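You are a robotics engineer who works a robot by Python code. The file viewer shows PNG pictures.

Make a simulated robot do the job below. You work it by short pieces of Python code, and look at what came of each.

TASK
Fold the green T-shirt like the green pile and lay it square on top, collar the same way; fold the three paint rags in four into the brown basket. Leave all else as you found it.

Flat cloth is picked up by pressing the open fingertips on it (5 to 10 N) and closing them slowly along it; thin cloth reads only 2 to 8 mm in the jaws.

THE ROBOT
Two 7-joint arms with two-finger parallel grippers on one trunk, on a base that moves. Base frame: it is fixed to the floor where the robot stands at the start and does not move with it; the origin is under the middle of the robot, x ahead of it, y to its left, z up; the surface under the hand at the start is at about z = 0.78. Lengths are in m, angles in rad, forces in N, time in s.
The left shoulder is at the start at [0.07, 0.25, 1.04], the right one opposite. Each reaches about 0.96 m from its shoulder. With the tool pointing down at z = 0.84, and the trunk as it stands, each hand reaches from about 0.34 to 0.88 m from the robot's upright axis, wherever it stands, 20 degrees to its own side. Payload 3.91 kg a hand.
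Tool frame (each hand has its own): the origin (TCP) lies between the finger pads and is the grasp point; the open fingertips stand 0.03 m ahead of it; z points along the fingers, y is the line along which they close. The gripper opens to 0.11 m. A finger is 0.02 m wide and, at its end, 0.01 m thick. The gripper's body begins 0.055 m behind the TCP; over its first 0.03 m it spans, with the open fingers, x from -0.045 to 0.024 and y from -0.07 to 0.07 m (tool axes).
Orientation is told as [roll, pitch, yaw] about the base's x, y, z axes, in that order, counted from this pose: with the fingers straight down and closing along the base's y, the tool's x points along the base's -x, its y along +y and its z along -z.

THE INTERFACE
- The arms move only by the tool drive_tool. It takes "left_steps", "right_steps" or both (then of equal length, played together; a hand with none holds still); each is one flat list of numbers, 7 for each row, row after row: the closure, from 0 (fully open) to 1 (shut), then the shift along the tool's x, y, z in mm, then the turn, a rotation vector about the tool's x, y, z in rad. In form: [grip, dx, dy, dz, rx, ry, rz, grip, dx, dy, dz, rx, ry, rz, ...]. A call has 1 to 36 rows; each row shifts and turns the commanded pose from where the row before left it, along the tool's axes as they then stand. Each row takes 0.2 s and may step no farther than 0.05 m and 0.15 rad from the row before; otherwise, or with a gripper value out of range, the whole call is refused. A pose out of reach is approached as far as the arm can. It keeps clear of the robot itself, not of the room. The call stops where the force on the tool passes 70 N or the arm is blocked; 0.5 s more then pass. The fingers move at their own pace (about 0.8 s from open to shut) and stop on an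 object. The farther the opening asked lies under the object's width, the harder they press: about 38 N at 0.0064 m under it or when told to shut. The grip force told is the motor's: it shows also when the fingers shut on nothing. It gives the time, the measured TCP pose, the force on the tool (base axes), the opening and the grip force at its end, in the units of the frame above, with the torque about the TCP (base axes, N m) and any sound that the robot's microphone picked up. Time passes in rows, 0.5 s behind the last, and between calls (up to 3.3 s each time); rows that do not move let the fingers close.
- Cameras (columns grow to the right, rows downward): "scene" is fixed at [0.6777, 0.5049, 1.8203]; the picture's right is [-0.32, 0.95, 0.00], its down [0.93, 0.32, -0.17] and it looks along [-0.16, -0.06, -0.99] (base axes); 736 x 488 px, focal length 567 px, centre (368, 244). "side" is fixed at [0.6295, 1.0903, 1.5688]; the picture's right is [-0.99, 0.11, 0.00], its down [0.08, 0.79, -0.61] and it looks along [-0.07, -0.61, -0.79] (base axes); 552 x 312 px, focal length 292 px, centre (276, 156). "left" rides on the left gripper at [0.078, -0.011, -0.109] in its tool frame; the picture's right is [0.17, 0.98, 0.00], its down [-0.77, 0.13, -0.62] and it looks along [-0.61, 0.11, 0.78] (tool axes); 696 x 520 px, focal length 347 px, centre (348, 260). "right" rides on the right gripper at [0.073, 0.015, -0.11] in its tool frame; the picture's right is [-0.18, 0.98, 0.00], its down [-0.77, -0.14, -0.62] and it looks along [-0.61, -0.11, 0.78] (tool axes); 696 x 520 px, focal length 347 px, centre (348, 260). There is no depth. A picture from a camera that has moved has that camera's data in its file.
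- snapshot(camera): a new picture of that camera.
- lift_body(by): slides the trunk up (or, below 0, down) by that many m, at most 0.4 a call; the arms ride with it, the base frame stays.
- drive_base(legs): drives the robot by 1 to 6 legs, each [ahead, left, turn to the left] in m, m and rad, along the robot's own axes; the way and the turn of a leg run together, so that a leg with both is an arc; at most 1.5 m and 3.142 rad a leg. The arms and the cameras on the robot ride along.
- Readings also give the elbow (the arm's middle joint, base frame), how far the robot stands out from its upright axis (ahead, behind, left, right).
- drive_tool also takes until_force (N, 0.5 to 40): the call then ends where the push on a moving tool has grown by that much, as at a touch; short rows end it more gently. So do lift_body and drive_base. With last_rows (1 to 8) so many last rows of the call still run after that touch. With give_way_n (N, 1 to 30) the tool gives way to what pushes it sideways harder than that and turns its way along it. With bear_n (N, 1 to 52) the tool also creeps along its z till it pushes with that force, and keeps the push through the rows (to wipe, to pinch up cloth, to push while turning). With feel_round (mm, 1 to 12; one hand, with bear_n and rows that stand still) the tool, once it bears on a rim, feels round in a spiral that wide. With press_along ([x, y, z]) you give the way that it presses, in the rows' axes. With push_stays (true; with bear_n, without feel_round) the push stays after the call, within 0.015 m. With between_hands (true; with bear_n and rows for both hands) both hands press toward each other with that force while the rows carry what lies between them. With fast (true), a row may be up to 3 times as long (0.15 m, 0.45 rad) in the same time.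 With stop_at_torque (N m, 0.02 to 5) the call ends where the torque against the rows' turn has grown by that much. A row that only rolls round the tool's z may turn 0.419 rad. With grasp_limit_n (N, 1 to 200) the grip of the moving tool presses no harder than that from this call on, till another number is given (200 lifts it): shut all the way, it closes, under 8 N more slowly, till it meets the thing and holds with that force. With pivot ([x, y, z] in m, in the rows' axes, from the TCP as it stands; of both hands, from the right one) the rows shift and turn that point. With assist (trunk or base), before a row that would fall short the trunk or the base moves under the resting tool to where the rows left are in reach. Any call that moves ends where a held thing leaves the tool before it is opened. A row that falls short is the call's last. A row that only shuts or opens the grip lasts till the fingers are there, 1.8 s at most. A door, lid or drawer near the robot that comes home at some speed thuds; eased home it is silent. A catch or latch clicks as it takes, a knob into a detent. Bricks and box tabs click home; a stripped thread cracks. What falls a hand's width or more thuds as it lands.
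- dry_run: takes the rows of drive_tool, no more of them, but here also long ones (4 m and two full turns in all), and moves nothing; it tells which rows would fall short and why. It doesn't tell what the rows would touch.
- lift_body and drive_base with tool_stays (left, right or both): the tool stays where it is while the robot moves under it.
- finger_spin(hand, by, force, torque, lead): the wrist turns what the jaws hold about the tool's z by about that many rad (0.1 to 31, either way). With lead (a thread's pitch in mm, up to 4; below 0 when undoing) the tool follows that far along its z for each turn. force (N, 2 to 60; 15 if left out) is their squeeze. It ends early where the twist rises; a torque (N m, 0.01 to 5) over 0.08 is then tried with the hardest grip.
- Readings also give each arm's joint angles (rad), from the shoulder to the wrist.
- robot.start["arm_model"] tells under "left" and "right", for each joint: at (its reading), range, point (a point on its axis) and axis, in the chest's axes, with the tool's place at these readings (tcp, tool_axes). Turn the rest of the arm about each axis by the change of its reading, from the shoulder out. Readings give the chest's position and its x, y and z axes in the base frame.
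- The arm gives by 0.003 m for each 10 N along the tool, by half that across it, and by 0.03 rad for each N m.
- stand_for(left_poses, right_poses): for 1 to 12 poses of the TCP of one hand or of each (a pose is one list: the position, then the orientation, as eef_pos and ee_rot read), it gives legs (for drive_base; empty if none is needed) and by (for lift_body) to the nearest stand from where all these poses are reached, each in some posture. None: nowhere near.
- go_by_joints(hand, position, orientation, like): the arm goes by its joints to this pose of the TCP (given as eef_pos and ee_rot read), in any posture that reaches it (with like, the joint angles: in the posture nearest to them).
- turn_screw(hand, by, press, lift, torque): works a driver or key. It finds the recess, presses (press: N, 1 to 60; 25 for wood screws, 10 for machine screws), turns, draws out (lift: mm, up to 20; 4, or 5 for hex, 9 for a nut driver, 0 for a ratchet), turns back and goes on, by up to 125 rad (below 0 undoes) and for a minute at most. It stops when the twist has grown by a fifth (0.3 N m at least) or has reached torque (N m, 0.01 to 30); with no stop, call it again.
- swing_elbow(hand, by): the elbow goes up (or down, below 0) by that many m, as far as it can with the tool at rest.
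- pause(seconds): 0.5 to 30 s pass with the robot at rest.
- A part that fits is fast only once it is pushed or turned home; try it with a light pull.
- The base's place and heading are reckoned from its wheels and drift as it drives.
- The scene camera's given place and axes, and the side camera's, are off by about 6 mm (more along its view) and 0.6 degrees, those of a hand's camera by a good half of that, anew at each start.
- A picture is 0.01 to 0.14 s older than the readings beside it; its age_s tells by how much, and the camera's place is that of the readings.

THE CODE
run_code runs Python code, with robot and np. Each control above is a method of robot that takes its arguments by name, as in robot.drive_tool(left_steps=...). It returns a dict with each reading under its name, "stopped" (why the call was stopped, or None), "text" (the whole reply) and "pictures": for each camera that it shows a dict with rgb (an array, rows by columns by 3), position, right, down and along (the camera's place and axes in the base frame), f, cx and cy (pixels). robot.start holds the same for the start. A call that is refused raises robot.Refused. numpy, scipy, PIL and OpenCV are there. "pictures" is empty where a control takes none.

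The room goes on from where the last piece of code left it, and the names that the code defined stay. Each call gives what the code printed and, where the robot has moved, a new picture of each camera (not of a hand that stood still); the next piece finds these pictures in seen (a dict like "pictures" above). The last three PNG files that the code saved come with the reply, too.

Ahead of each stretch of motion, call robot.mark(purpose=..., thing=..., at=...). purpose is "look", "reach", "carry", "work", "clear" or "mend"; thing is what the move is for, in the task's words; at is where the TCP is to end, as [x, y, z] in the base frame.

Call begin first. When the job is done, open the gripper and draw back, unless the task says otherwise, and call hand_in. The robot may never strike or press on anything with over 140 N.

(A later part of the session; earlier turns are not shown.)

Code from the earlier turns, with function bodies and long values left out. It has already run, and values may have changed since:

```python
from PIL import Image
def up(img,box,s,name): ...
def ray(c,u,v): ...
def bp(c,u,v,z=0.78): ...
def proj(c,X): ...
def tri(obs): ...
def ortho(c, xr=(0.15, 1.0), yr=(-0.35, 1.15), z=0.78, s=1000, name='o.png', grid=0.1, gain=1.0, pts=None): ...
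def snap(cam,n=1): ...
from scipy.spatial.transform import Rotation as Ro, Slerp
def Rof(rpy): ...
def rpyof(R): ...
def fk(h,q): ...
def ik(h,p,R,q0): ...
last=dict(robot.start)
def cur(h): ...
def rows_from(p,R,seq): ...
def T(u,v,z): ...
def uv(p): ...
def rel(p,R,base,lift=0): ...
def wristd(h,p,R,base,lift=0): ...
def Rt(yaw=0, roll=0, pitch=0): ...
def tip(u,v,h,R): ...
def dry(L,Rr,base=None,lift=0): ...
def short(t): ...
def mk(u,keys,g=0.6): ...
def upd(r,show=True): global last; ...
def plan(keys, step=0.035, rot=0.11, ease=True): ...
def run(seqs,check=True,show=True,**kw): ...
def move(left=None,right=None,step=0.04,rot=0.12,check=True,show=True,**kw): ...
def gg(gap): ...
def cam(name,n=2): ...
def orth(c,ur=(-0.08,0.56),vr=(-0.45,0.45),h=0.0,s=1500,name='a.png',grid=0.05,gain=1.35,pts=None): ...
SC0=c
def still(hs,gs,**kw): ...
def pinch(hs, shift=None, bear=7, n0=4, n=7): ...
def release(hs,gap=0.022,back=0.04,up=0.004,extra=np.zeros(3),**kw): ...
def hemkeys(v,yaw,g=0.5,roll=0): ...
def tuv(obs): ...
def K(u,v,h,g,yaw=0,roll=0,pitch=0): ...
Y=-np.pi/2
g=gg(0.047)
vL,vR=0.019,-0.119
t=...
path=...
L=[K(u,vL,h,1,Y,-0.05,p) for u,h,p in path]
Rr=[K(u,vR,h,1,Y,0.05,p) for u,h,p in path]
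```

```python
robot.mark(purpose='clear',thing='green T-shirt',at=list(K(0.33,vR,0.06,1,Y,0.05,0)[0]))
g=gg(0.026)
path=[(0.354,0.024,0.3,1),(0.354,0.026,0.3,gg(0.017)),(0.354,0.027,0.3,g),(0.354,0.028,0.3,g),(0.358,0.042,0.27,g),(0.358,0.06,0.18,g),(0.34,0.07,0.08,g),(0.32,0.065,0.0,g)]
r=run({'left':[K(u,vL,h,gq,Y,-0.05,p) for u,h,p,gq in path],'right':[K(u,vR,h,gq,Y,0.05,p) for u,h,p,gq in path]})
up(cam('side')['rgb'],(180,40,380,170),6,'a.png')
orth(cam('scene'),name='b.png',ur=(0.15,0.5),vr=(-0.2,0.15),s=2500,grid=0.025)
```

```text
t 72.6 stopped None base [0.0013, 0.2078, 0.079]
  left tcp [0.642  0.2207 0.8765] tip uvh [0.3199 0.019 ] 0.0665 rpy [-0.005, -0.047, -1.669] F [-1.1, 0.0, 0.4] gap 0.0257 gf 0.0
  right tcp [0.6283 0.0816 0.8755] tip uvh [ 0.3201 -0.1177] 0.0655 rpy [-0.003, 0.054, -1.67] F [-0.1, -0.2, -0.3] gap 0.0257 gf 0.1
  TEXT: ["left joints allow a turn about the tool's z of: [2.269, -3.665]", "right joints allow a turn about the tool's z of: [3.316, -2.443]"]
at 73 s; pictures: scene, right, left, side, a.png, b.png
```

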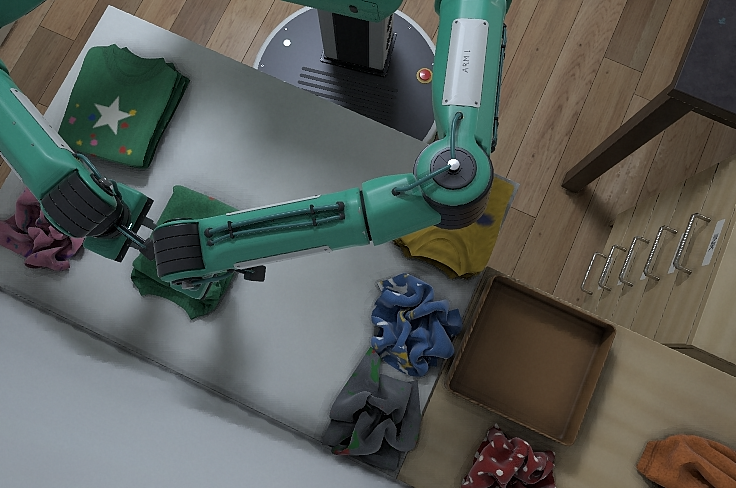

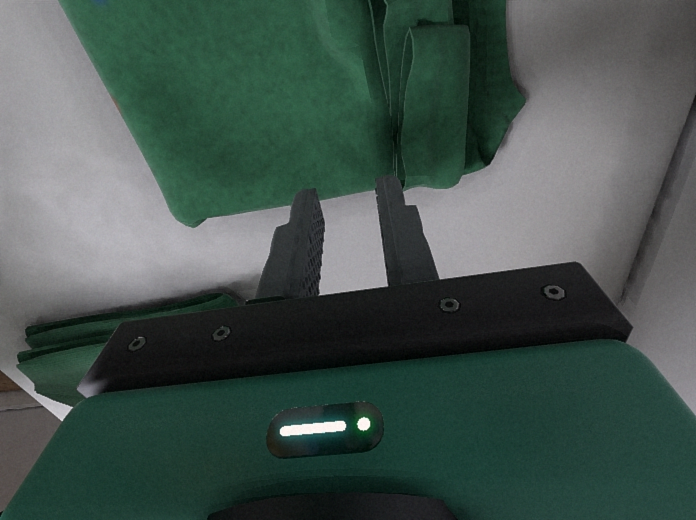

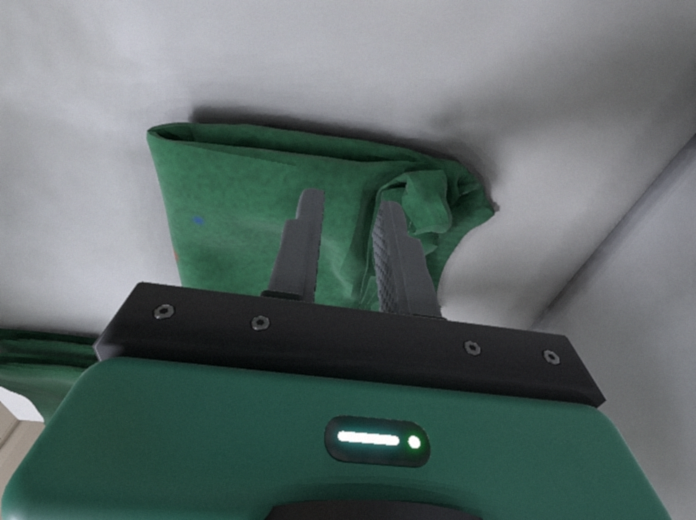

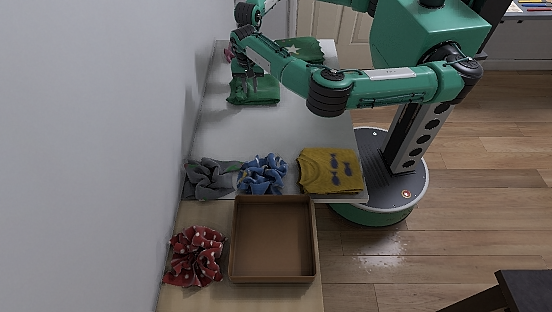

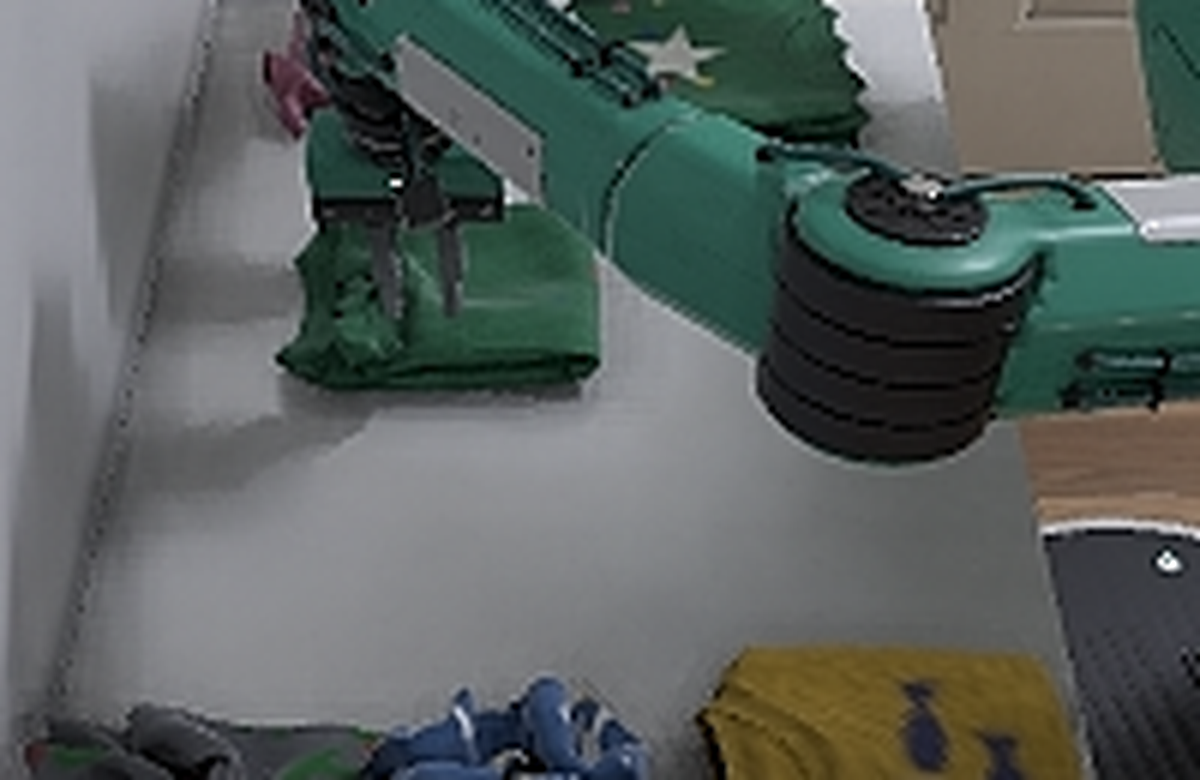

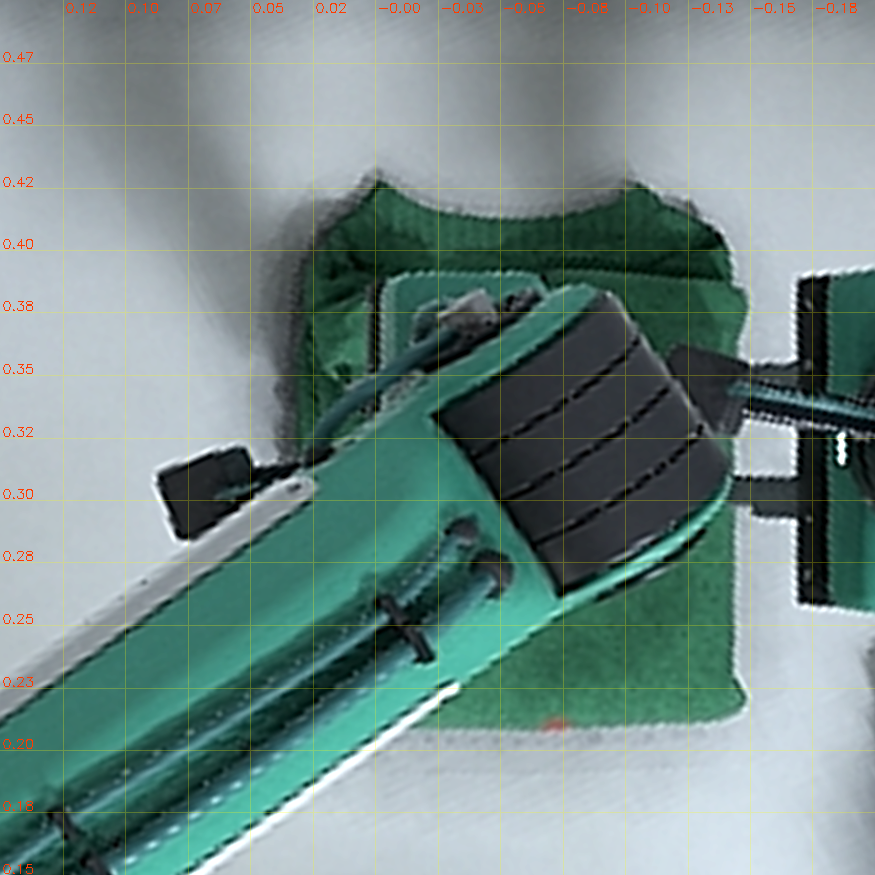

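```python
pa=[(0.322,0.04,1),(0.33,0.02,1),(0.37,0.018,1),(0.415,0.016,1),(0.42,0.04,1),(0.38,0.075,0.8)]
L=[K(u,0.002,h+0.002,gq,Y,-0.2) for u,h,gq in pa]+[K(0.23,0.018,0.07,gg(0.05),Y,-0.05)]
Rr=[K(u,-0.10,h,gq,Y,0.2) for u,h,gq in pa]+[K(0.23,-0.121,0.07,gg(0.05),Y,0.05)]
robot.mark(purpose='work',thing='green T-shirt',at=list(Rr[3][0]))
move(left=L[:5],right=Rr[:5],step=0.018,show=False)
robot.mark(purpose='reach',thing='green T-shirt',at=list(Rr[-1][0]))
r=move(left=L[5:],right=Rr[5:],step=0.035)
up(cam('side')['rgb'],(180,40,380,170),6,'a.png')
orth(cam('scene'),name='b.png',ur=(0.15,0.5),vr=(-0.2,0.15),s=2500,grid=0.025)
```

```text
t 77.8 stopped None base [0.0013, 0.2078, 0.079]
  left tcp [0.5514 0.2287 0.8797] tip uvh [0.2293 0.0178] 0.0697 rpy [0.005, -0.054, -1.67] F [-1.1, 0.4, 0.2] gap 0.0502 gf 0.0
  right tcp [0.538  0.0876 0.8808] tip uvh [ 0.2296 -0.1208] 0.0708 rpy [-0.004, 0.049, -1.668] F [-0.2, -0.2, -0.4] gap 0.0496 gf 0.1
  TEXT: ["left joints allow a turn about the tool's z of: [2.618, -3.84]", "right joints allow a turn about the tool's z of: [3.142, -2.793]"]
at 78 s; pictures: scene, right, left, side, a.png, b.png
```

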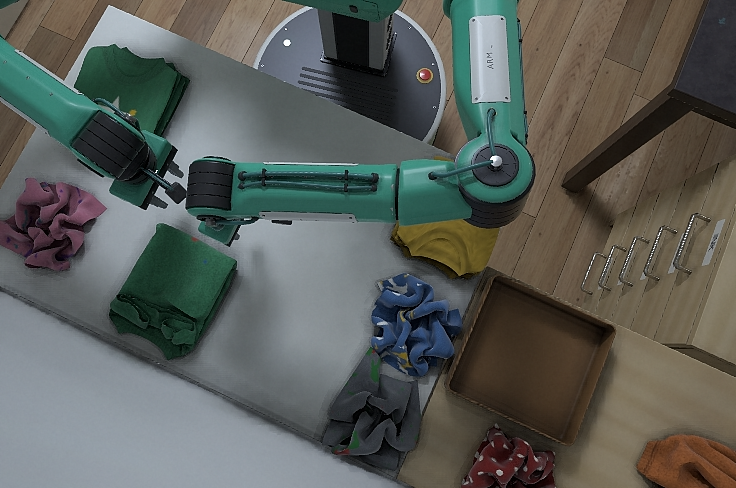

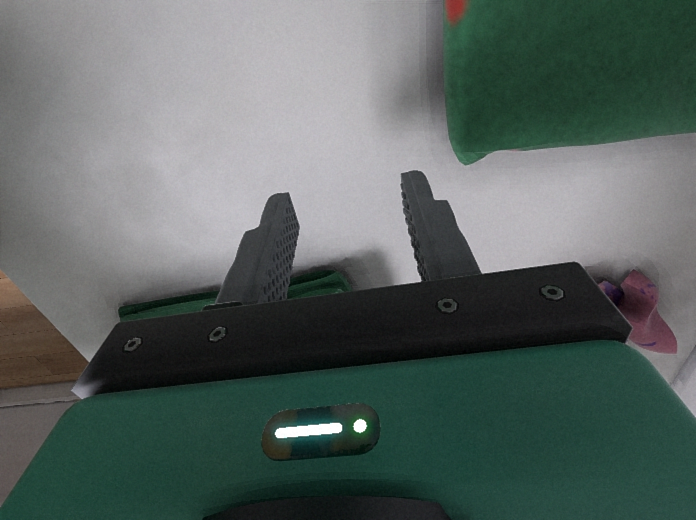

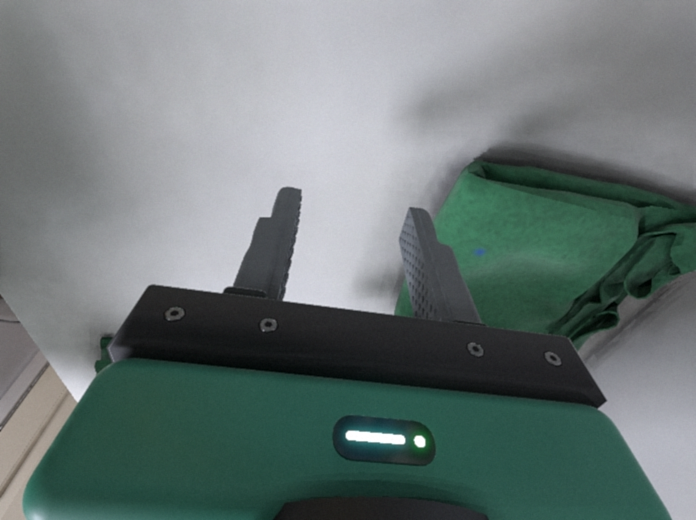

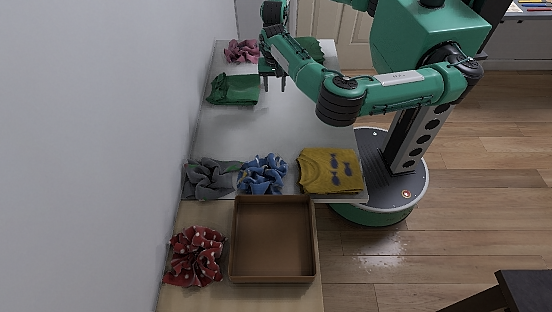

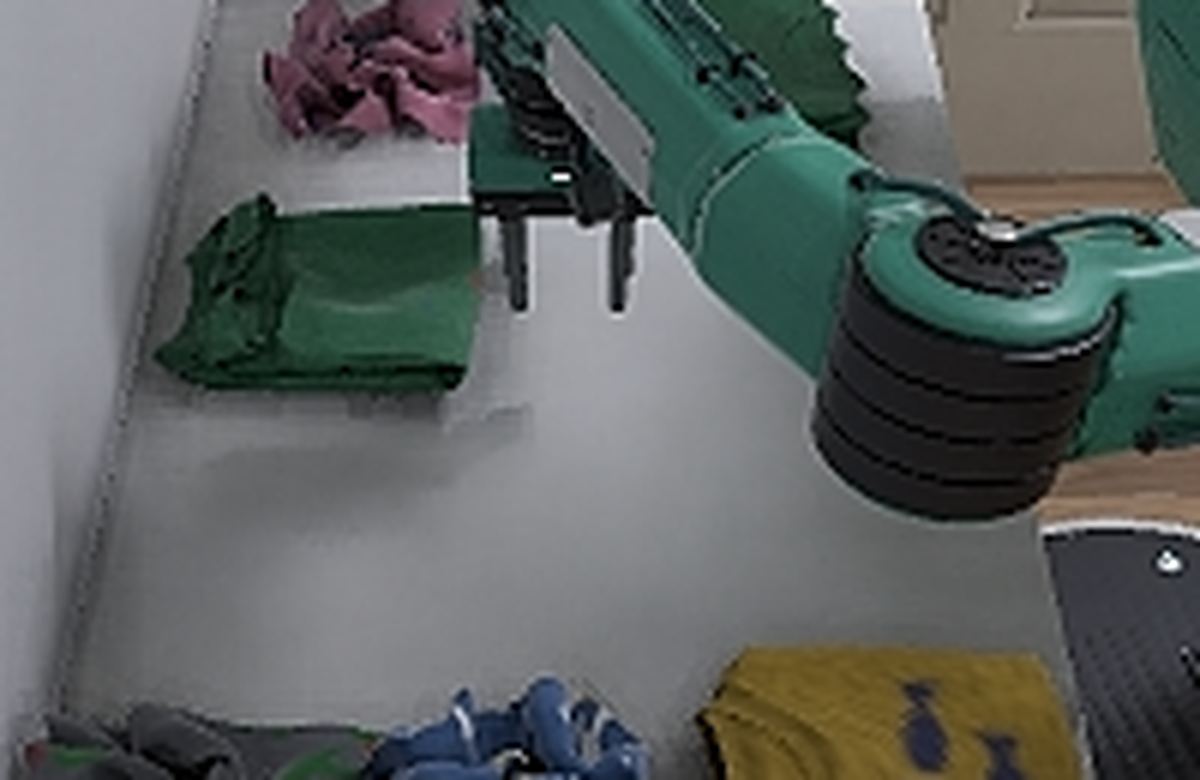

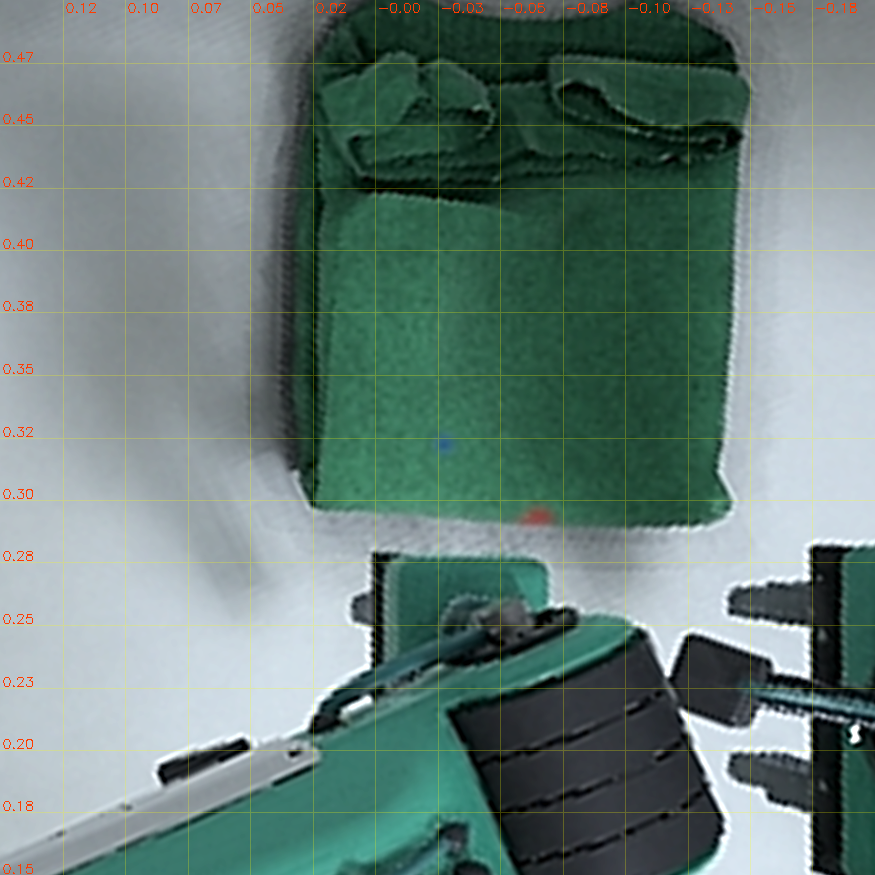

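```python
g=gg(0.046); Yb=Y-0.04
L=[K(0.30,0.019,0.05,g,Yb,-0.05,-0.04),K(0.313,0.018,0.03,g,Yb,-0.05,-0.06),K(0.313,0.018,0.011,g,Yb,-0.05,-0.06)]
Rr=[K(0.294,-0.12,0.05,g,Yb,0.05,-0.04),K(0.307,-0.119,0.03,g,Yb,0.05,-0.06),K(0.307,-0.119,0.011,g,Yb,0.05,-0.06)]
robot.mark(purpose='reach',thing='green T-shirt',at=list(Rr[-1][0]))
move(left=L,right=Rr,step=0.025)
r=pinch(['left','right'],n=7)
up(cam('side')['rgb'],(180,40,380,170),6,'a.png')
```

```text
t 80.2 stopped None base [0.0013, 0.2078, 0.079]
  left tcp [0.6332 0.2211 0.8211] tip uvh [0.3129 0.0185] 0.0112 rpy [0.057, -0.045, -1.71] F [-1.3, 0.4, 1.8] gap 0.0468 gf 0.1
  right tcp [0.6131 0.0815 0.8208] tip uvh [ 0.3069 -0.1195] 0.0109 rpy [0.059, 0.05, -1.707] F [-0.2, 0.1, 1.0] gap 0.0459 gf 0.8
  TEXT: ["left joints allow a turn about the tool's z of: [2.269, -3.665]", "right joints allow a turn about the tool's z of: [3.316, -2.618]"]
pressed 0 [('left', [-2.0, 0.5, 5.5], np.float64(0.0083)), ('right', [-0.6, -0.5, 4.0], np.float64(0.0075))]
t 93.2 stopped None base [0.0013, 0.2078, 0.079]
  left tcp [0.6336 0.2199 0.818 ] tip uvh [0.3137 0.0174] 0.0081 rpy [0.065, -0.045, -1.709] F [-1.9, 0.6, 7.6] gap 0.0081 gf 13.6
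  right tcp [0.6142 0.0824 0.8179] tip uvh [ 0.308  -0.1184] 0.008 rpy [0.064, 0.054, -1.711] F [-0.1, -0.5, 6.6] gap 0.0074 gf 16.8
  TEXT: ["left joints allow a turn about the tool's z of: [2.269, -3.665]", "right joints allow a turn about the tool's z of: [3.316, -2.618]"]
at 93 s; pictures: scene, right, left, side, a.png
```

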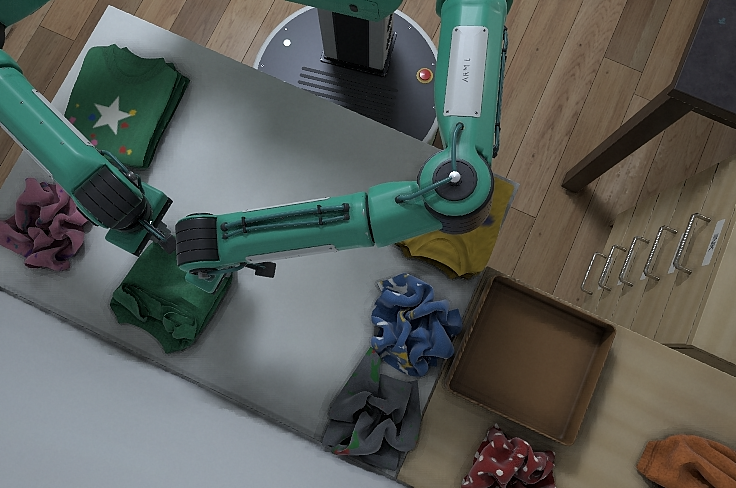

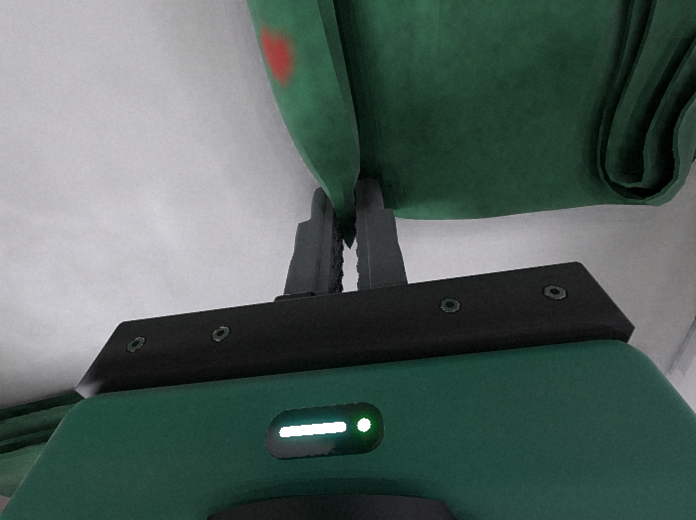

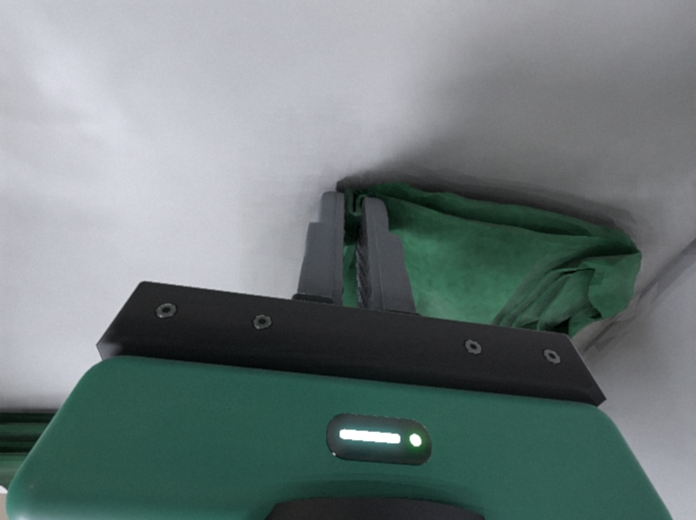

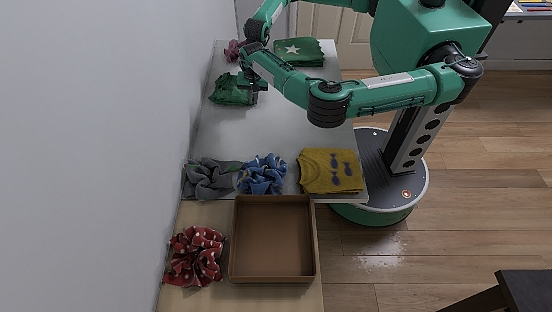

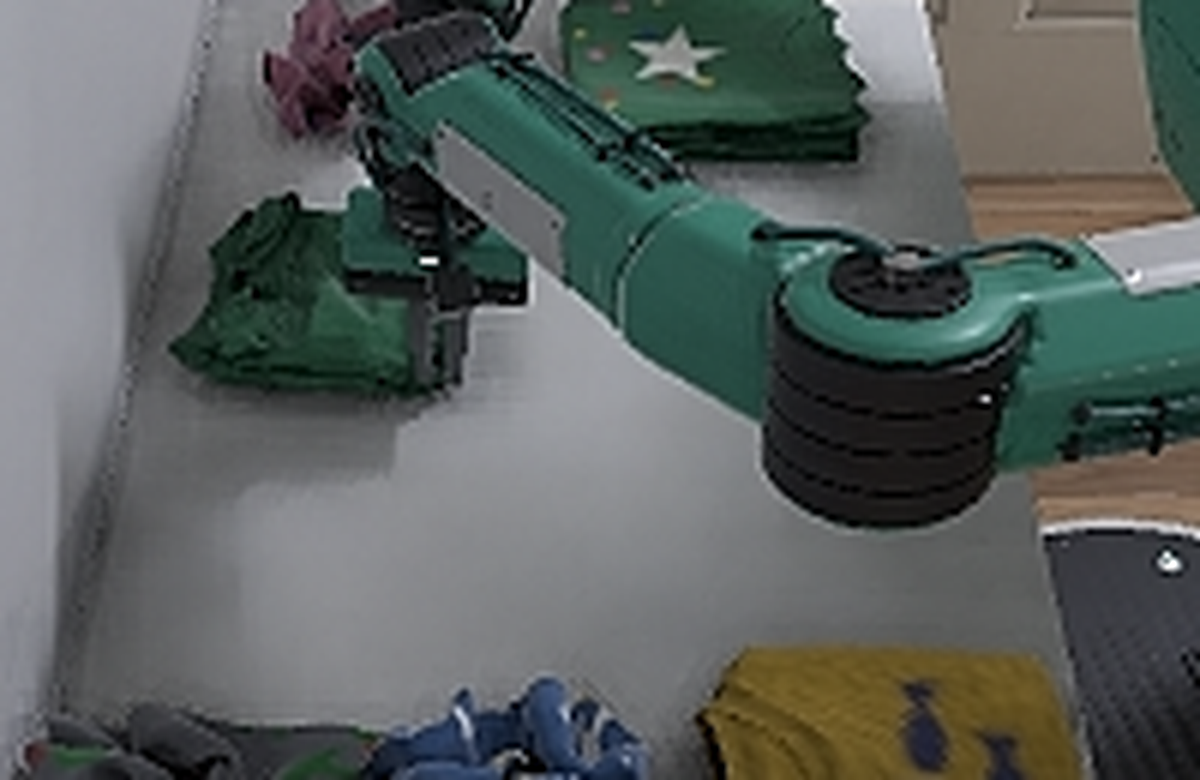

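```python
# pile top in table axes
PC=np.array([0.0115,-0.320]); PF=np.array([0.229,-0.293]); PY=0.123
def pair(cu,cv,h,yaw,g=1,pitch=0,half=0.068,ro=0.05):
    d=np.array([-np.sin(yaw),np.cos(yaw)])*half
    Rz=Ro.from_euler('z',yaw).as_matrix()
    out=[]
    for s in(1,-1):
        R=Rz@Rt(Y,-s*ro,pitch); out.append((tip(cu+s*d[0],cv+s*d[1],h,R),R,g))
    return out
def pmove(lst,**kw):
    ks=[pair(*a) for a in lst]; return move(left=[k[0] for k in ks],right=[k[1] for k in ks],**kw)
robot.mark(purpose='carry',thing='green T-shirt',at=list(pair(0.215,-0.295,0.06,PY)[1][0]))
r=pmove([(0.311,-0.0505,0.05,-0.04,1,-0.05),(0.30,-0.0505,0.16,-0.03,1,-0.03),(0.25,-0.0505,0.25,0,1,0),(0.17,-0.0505,0.29,0.05,1,0)],step=0.025)
up(cam('side')['rgb'],(180,0,400,170),5,'a.png')
```

```text
t 96.9 stopped None base [0.0013, 0.2078, 0.079]
  left tcp [0.4909 0.2361 1.0975] tip uvh [0.168  0.0193] 0.2875 rpy [-0.009, -0.052, -1.623] F [-0.4, 0.0, -0.3] gap 0.0074 gf 11.0
  right tcp [0.4834 0.0961 1.0966] tip uvh [ 0.1743 -0.1179] 0.2866 rpy [-0.007, 0.044, -1.616] F [-0.2, 0.3, 0.2] gap 0.0074 gf 16.0
  TEXT: ["left joints allow a turn about the tool's z of: [2.793, -3.84]", "right joints allow a turn about the tool's z of: [3.665, -2.967]"]
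at 97 s; pictures: scene, right, left, side, a.png
```

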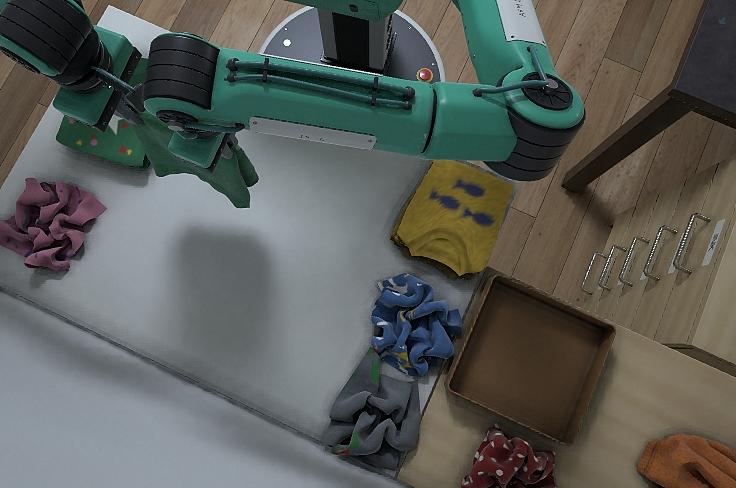

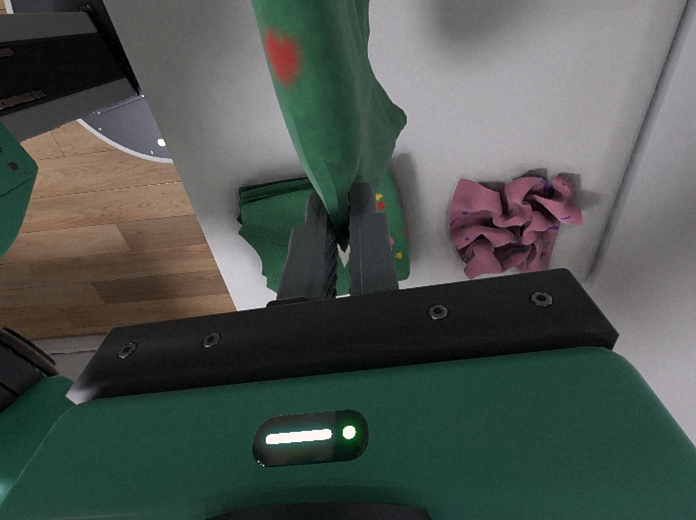

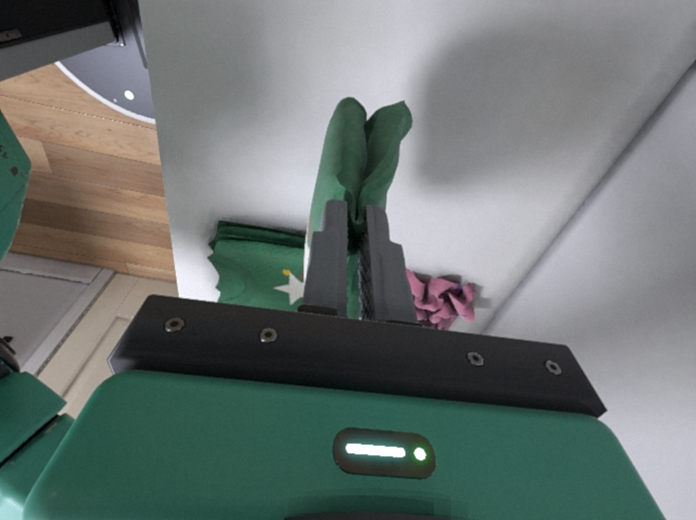

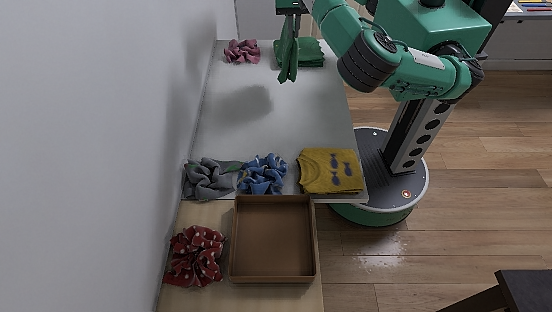

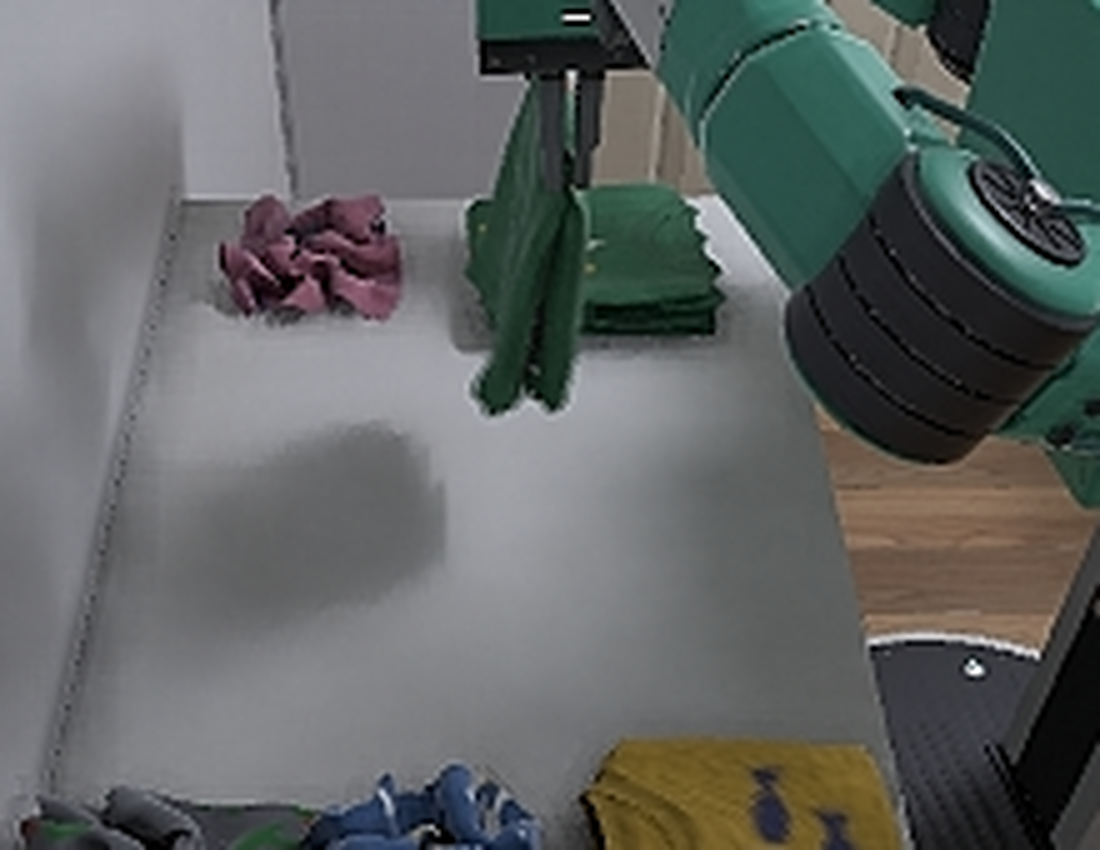

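```python
cs=cam('scene',4); cd=cam('side',4); cl=cam('left',4)
up(np.clip(cs['rgb']*1.7,0,255),(100,90,290,230),6,'a.png')
up(np.clip(cl['rgb']*1.3,0,255),(270,70,450,250),5,'b.png')
up(np.clip(cd['rgb']*1.6,0,255),(255,5,325,95),10,'c.png')
ax=np.array([np.cos(PY),np.sin(PY)])
def along(s,h,g=1,pitch=0): 
    c=PC+ax*s; return (c[0],c[1],h,PY,g,pitch)
lst=[along(0.05,0.29),along(-0.01,0.26),along(0.04,0.22,1,0.1),along(0.12,0.14,1,0.3),along(0.2,0.05,1,0.55),along(0.22,0.11,0.8,0.5)]
ks=[pair(*a) for a in lst]
for base in [(-0.04,0.0,0.0),(-0.06,0.02,0.0),(-0.03,0.05,-0.1),(0,0.208,0.079)]:
    # dry run relative to the present stand
    b0=last['robot x, y, heading']
    def back(p,R,base=base):
        p,R=rel(p,R,base); Rz=Ro.from_euler('z',b0[2]).as_matrix(); return Rz@p+np.array([b0[0],b0[1],0]),Rz@R
    print(base,short(dry([(*back(k[0][0],k[0][1]),1) for k in ks],[(*back(k[1][0],k[1][1]),1) for k in ks])))
```

```text
(-0.04, 0.0, 0.0) every row is in reach
(-0.06, 0.02, 0.0) every row is in reach
(-0.03, 0.05, -0.1) every row is in reach
(0, 0.208, 0.079) left hand would fall short: row 6 (row 6: joint 2 at its end (1 is at the shoulder); short by 0.02 m and 0.017 rad; no clear posture reaches the last pose from here; it does with the base 0.0 m ahead and -0.1 to the left; it does with the tool turned by [-0.157, -0.192, 0.105] rad about the base axes | right hand would fall short: row 2 (row 2: joint 1, 6 at its end (1 is at the shoulder); short by 0.038 m and 0.0 rad
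at 98 s; pictures: scene, side, a.png, b.png, c.png
```

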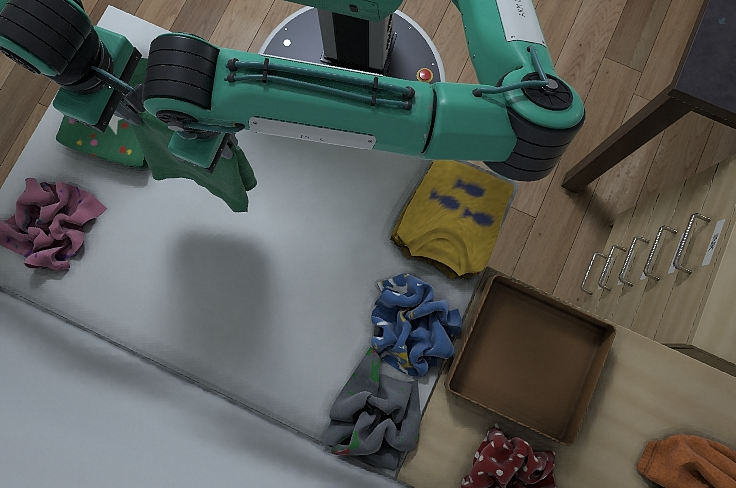

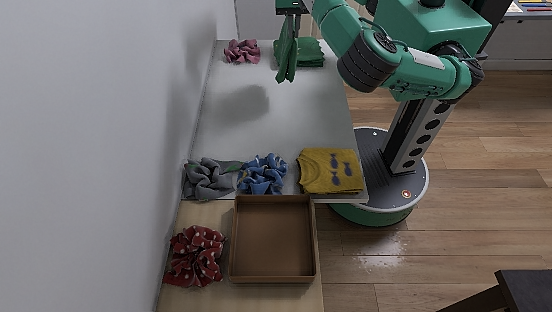

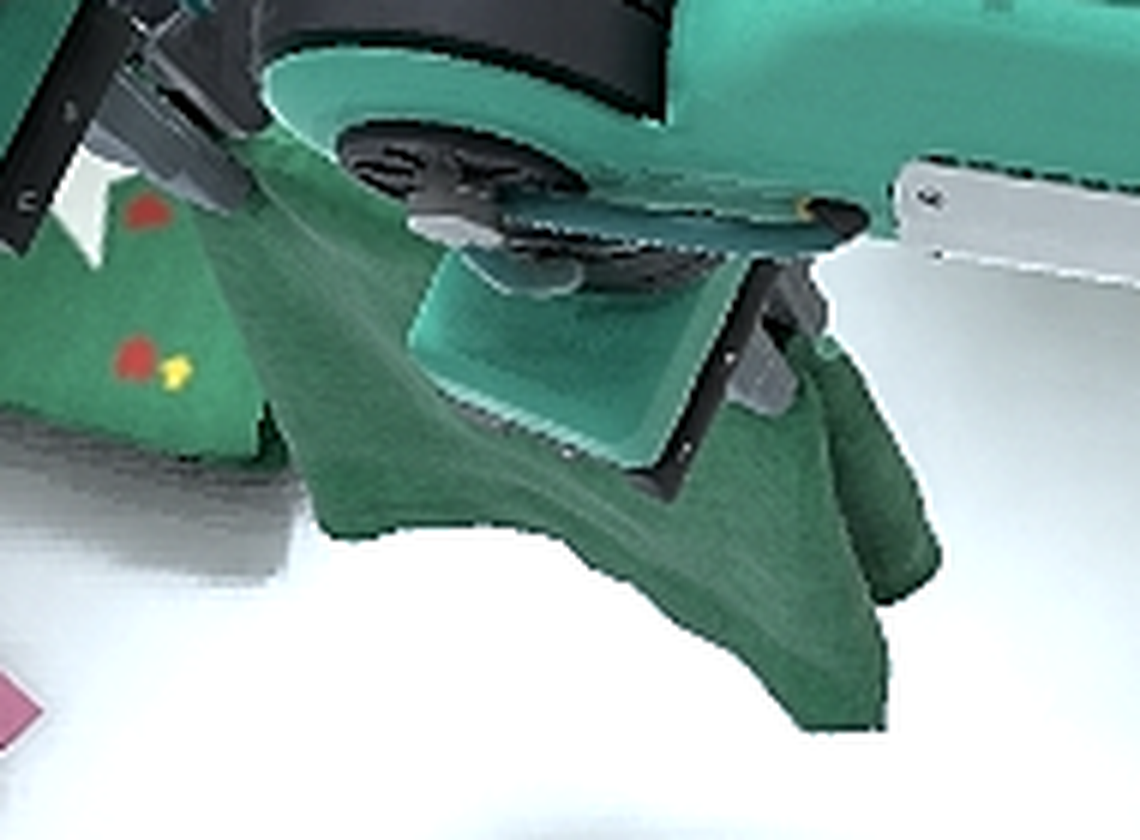

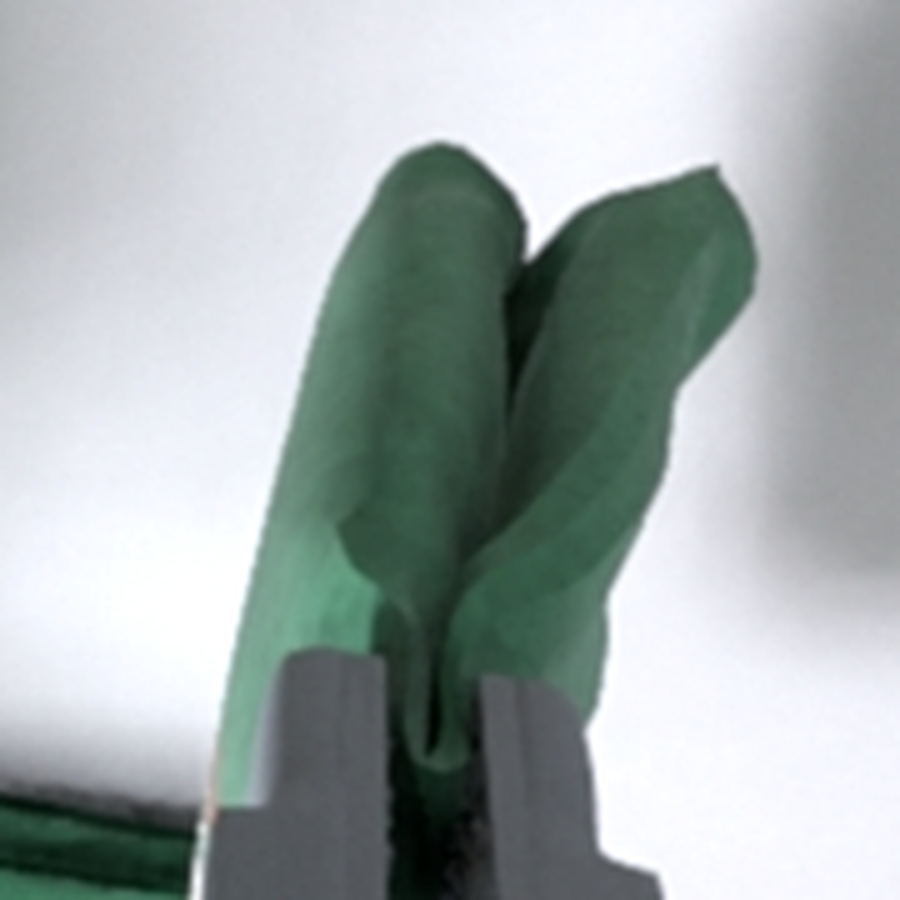

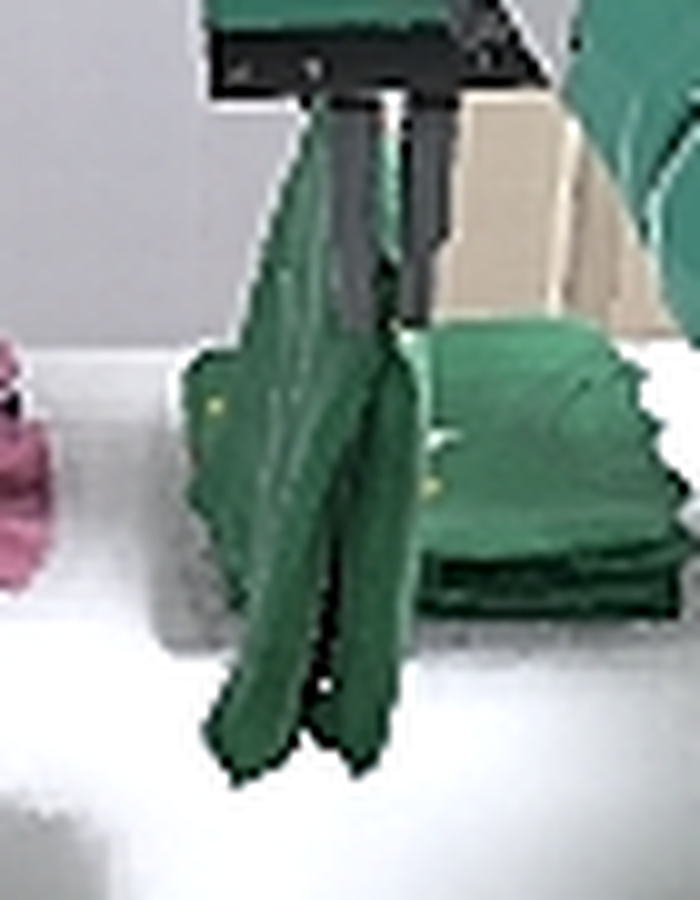

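```python
print('hem L',tuv([(cs,247.2,211.3),(cl,413,102.6),(cd,278.3,83)]))
print('shoulder L',tuv([(cs,254,187),(cl,358,98.2),(cd,290.6,82)]))
def leg_to(target):
    b=np.array(last['robot x, y, heading']); th=target[2]-b[2]
    c,s=np.cos(b[2]),np.sin(b[2]); d=np.array([[c,s],[-s,c]])@(np.array(target[:2])-b[:2])
    if abs(th)>1e-6:
        M=np.array([[np.sin(th),-(1-np.cos(th))],[1-np.cos(th),np.sin(th)]])/th; d=np.linalg.solve(M,d)
    return [float(d[0]),float(d[1]),float(th)]
robot.mark(purpose='carry',thing='green T-shirt',at=list(pair(0.215,-0.295,0.06,PY)[1][0]))
r=upd(robot.drive_base(legs=[leg_to((-0.05,0.02,0.0))]))
```

```text
hem L (array([0.2163, 0.0318, 0.1074]), [array([-0.4, -1.3]), array([-0.2, -1.9]), array([-0.6,  0.1])])
shoulder L (array([0.171 , 0.0226, 0.1034]), [array([ 0.4, -2.2]), array([ 1.4, -0.1]), array([-0.7,  0.3])])
t 100.5 stopped None base [-0.0527, 0.0213, 0.003]
  left tcp [0.4397 0.0125 1.0977] tip uvh [ 0.139  -0.2083] 0.2877 rpy [-0.009, -0.052, -1.698] F [-0.9, -0.1, -0.2] gap 0.0074 gf 11.1
  right tcp [ 0.4215 -0.1265  1.0967] tip uvh [ 0.1348 -0.3454] 0.2867 rpy [-0.005, 0.047, -1.693] F [-0.5, -0.1, 0.0] gap 0.0074 gf 16.7
at 101 s; pictures: scene, right, left, side
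```

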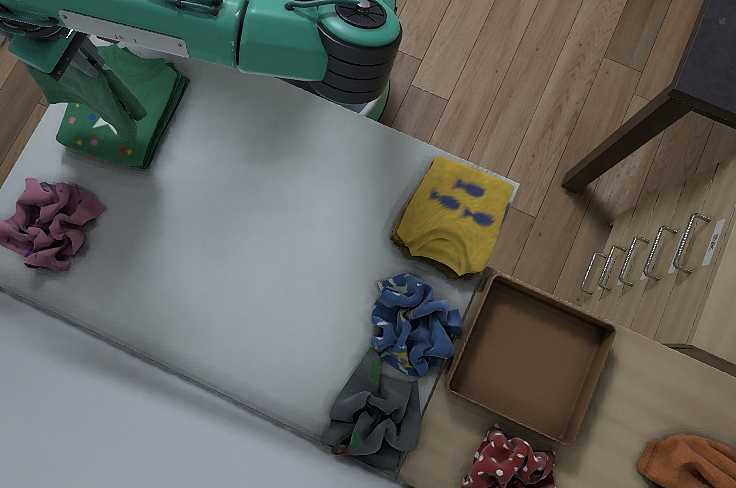

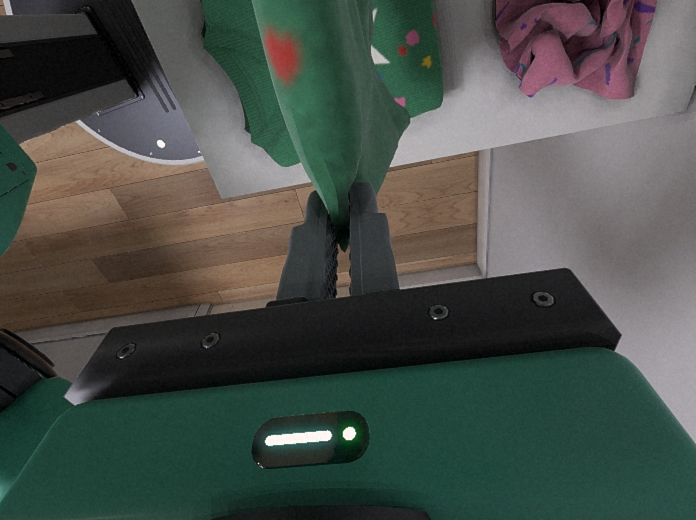

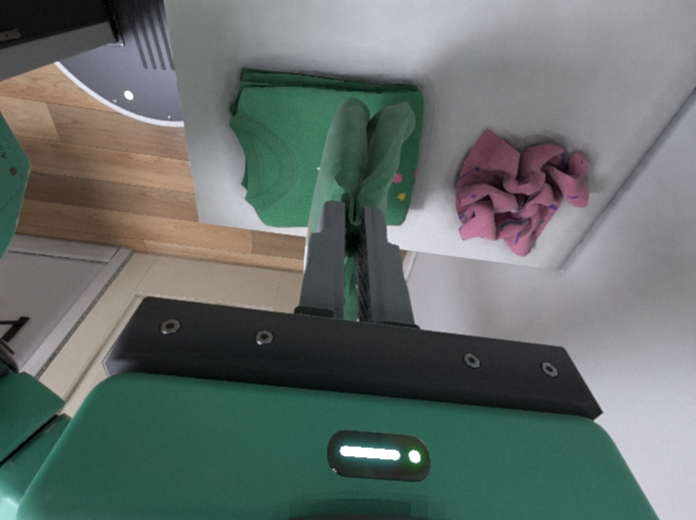

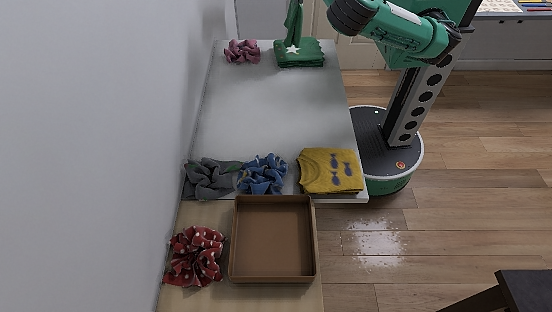

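```python
cl=cam('left',3); cr=cam('right',3)
kw=dict(ur=(-0.08,0.3),vr=(-0.48,-0.15),h=0.032,s=2000,grid=0.025)
orth(cl,name='a1.png',gain=1.2,**kw); orth(cr,name='a2.png',**kw); orth(SC0,name='a3.png',**kw)
Image.fromarray(np.hstack([np.array(Image.open(n)) for n in('a1.png','a2.png','a3.png')])).save('a.png')
import os
for n in('a1.png','a2.png','a3.png'): os.remove(n)
```

```text
at 102 s; pictures: a.png
```

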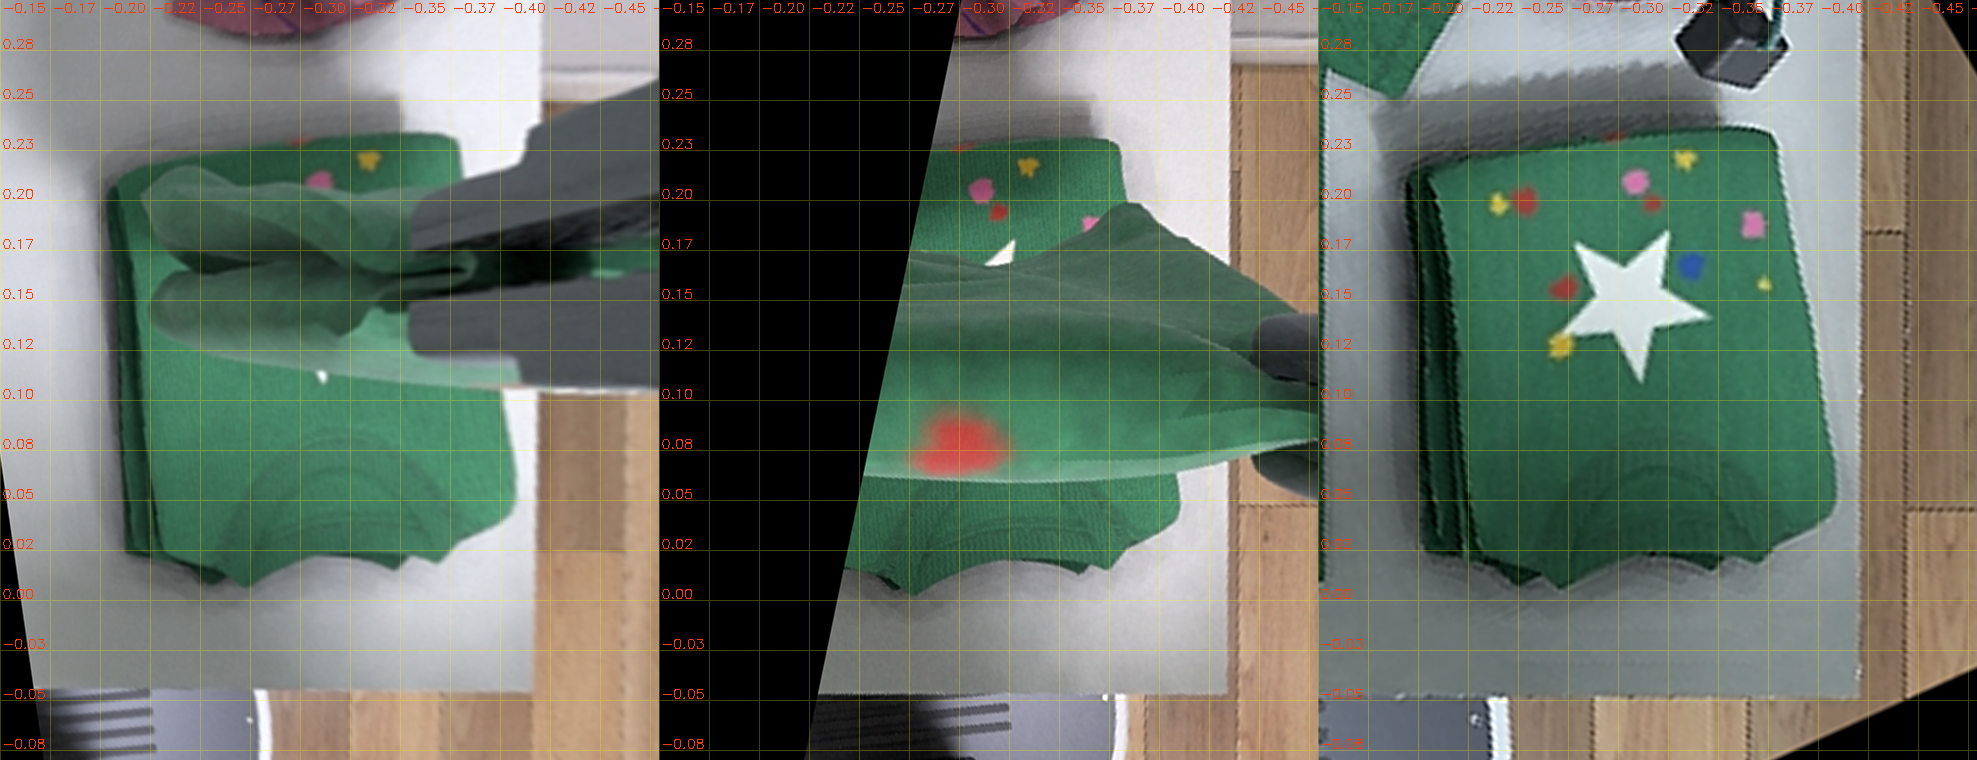

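```python
r=pmove([along(0.04,0.28,1,0.03),along(-0.035,0.245,1,0.08),along(-0.035,0.222,1,0.1),along(0.0,0.208,1,0.15),along(0.05,0.188,1,0.25),along(0.095,0.155,1,0.35)],step=0.02)
up(np.clip(cam('side',3)['rgb']*1.5,0,255),(255,0,345,85),10,'a.png')
up(np.clip(cam('scene',3)['rgb']*1.5,0,255),(0,0,230,200),5,'b.png')
```

```text
t 106.0 stopped None base [-0.0527, 0.0215, 0.003]
  left tcp [ 0.4047 -0.0157  0.9628] tip uvh [ 0.0973 -0.241 ] 0.1546 rpy [-0.348, -0.045, -1.527] F [-1.1, 0.0, 0.3] gap 0.0074 gf 10.9
  right tcp [ 0.4084 -0.1547  0.9626] tip uvh [ 0.1144 -0.376 ] 0.1544 rpy [-0.347, 0.045, -1.566] F [-0.5, -0.1, -0.2] gap 0.0074 gf 15.8
  TEXT: ["left joints allow a turn about the tool's z of: [2.967, -3.665]", "right joints allow a turn about the tool's z of: [3.84, -2.618]"]
at 106 s; pictures: scene, right, left, side, a.png, b.png
```

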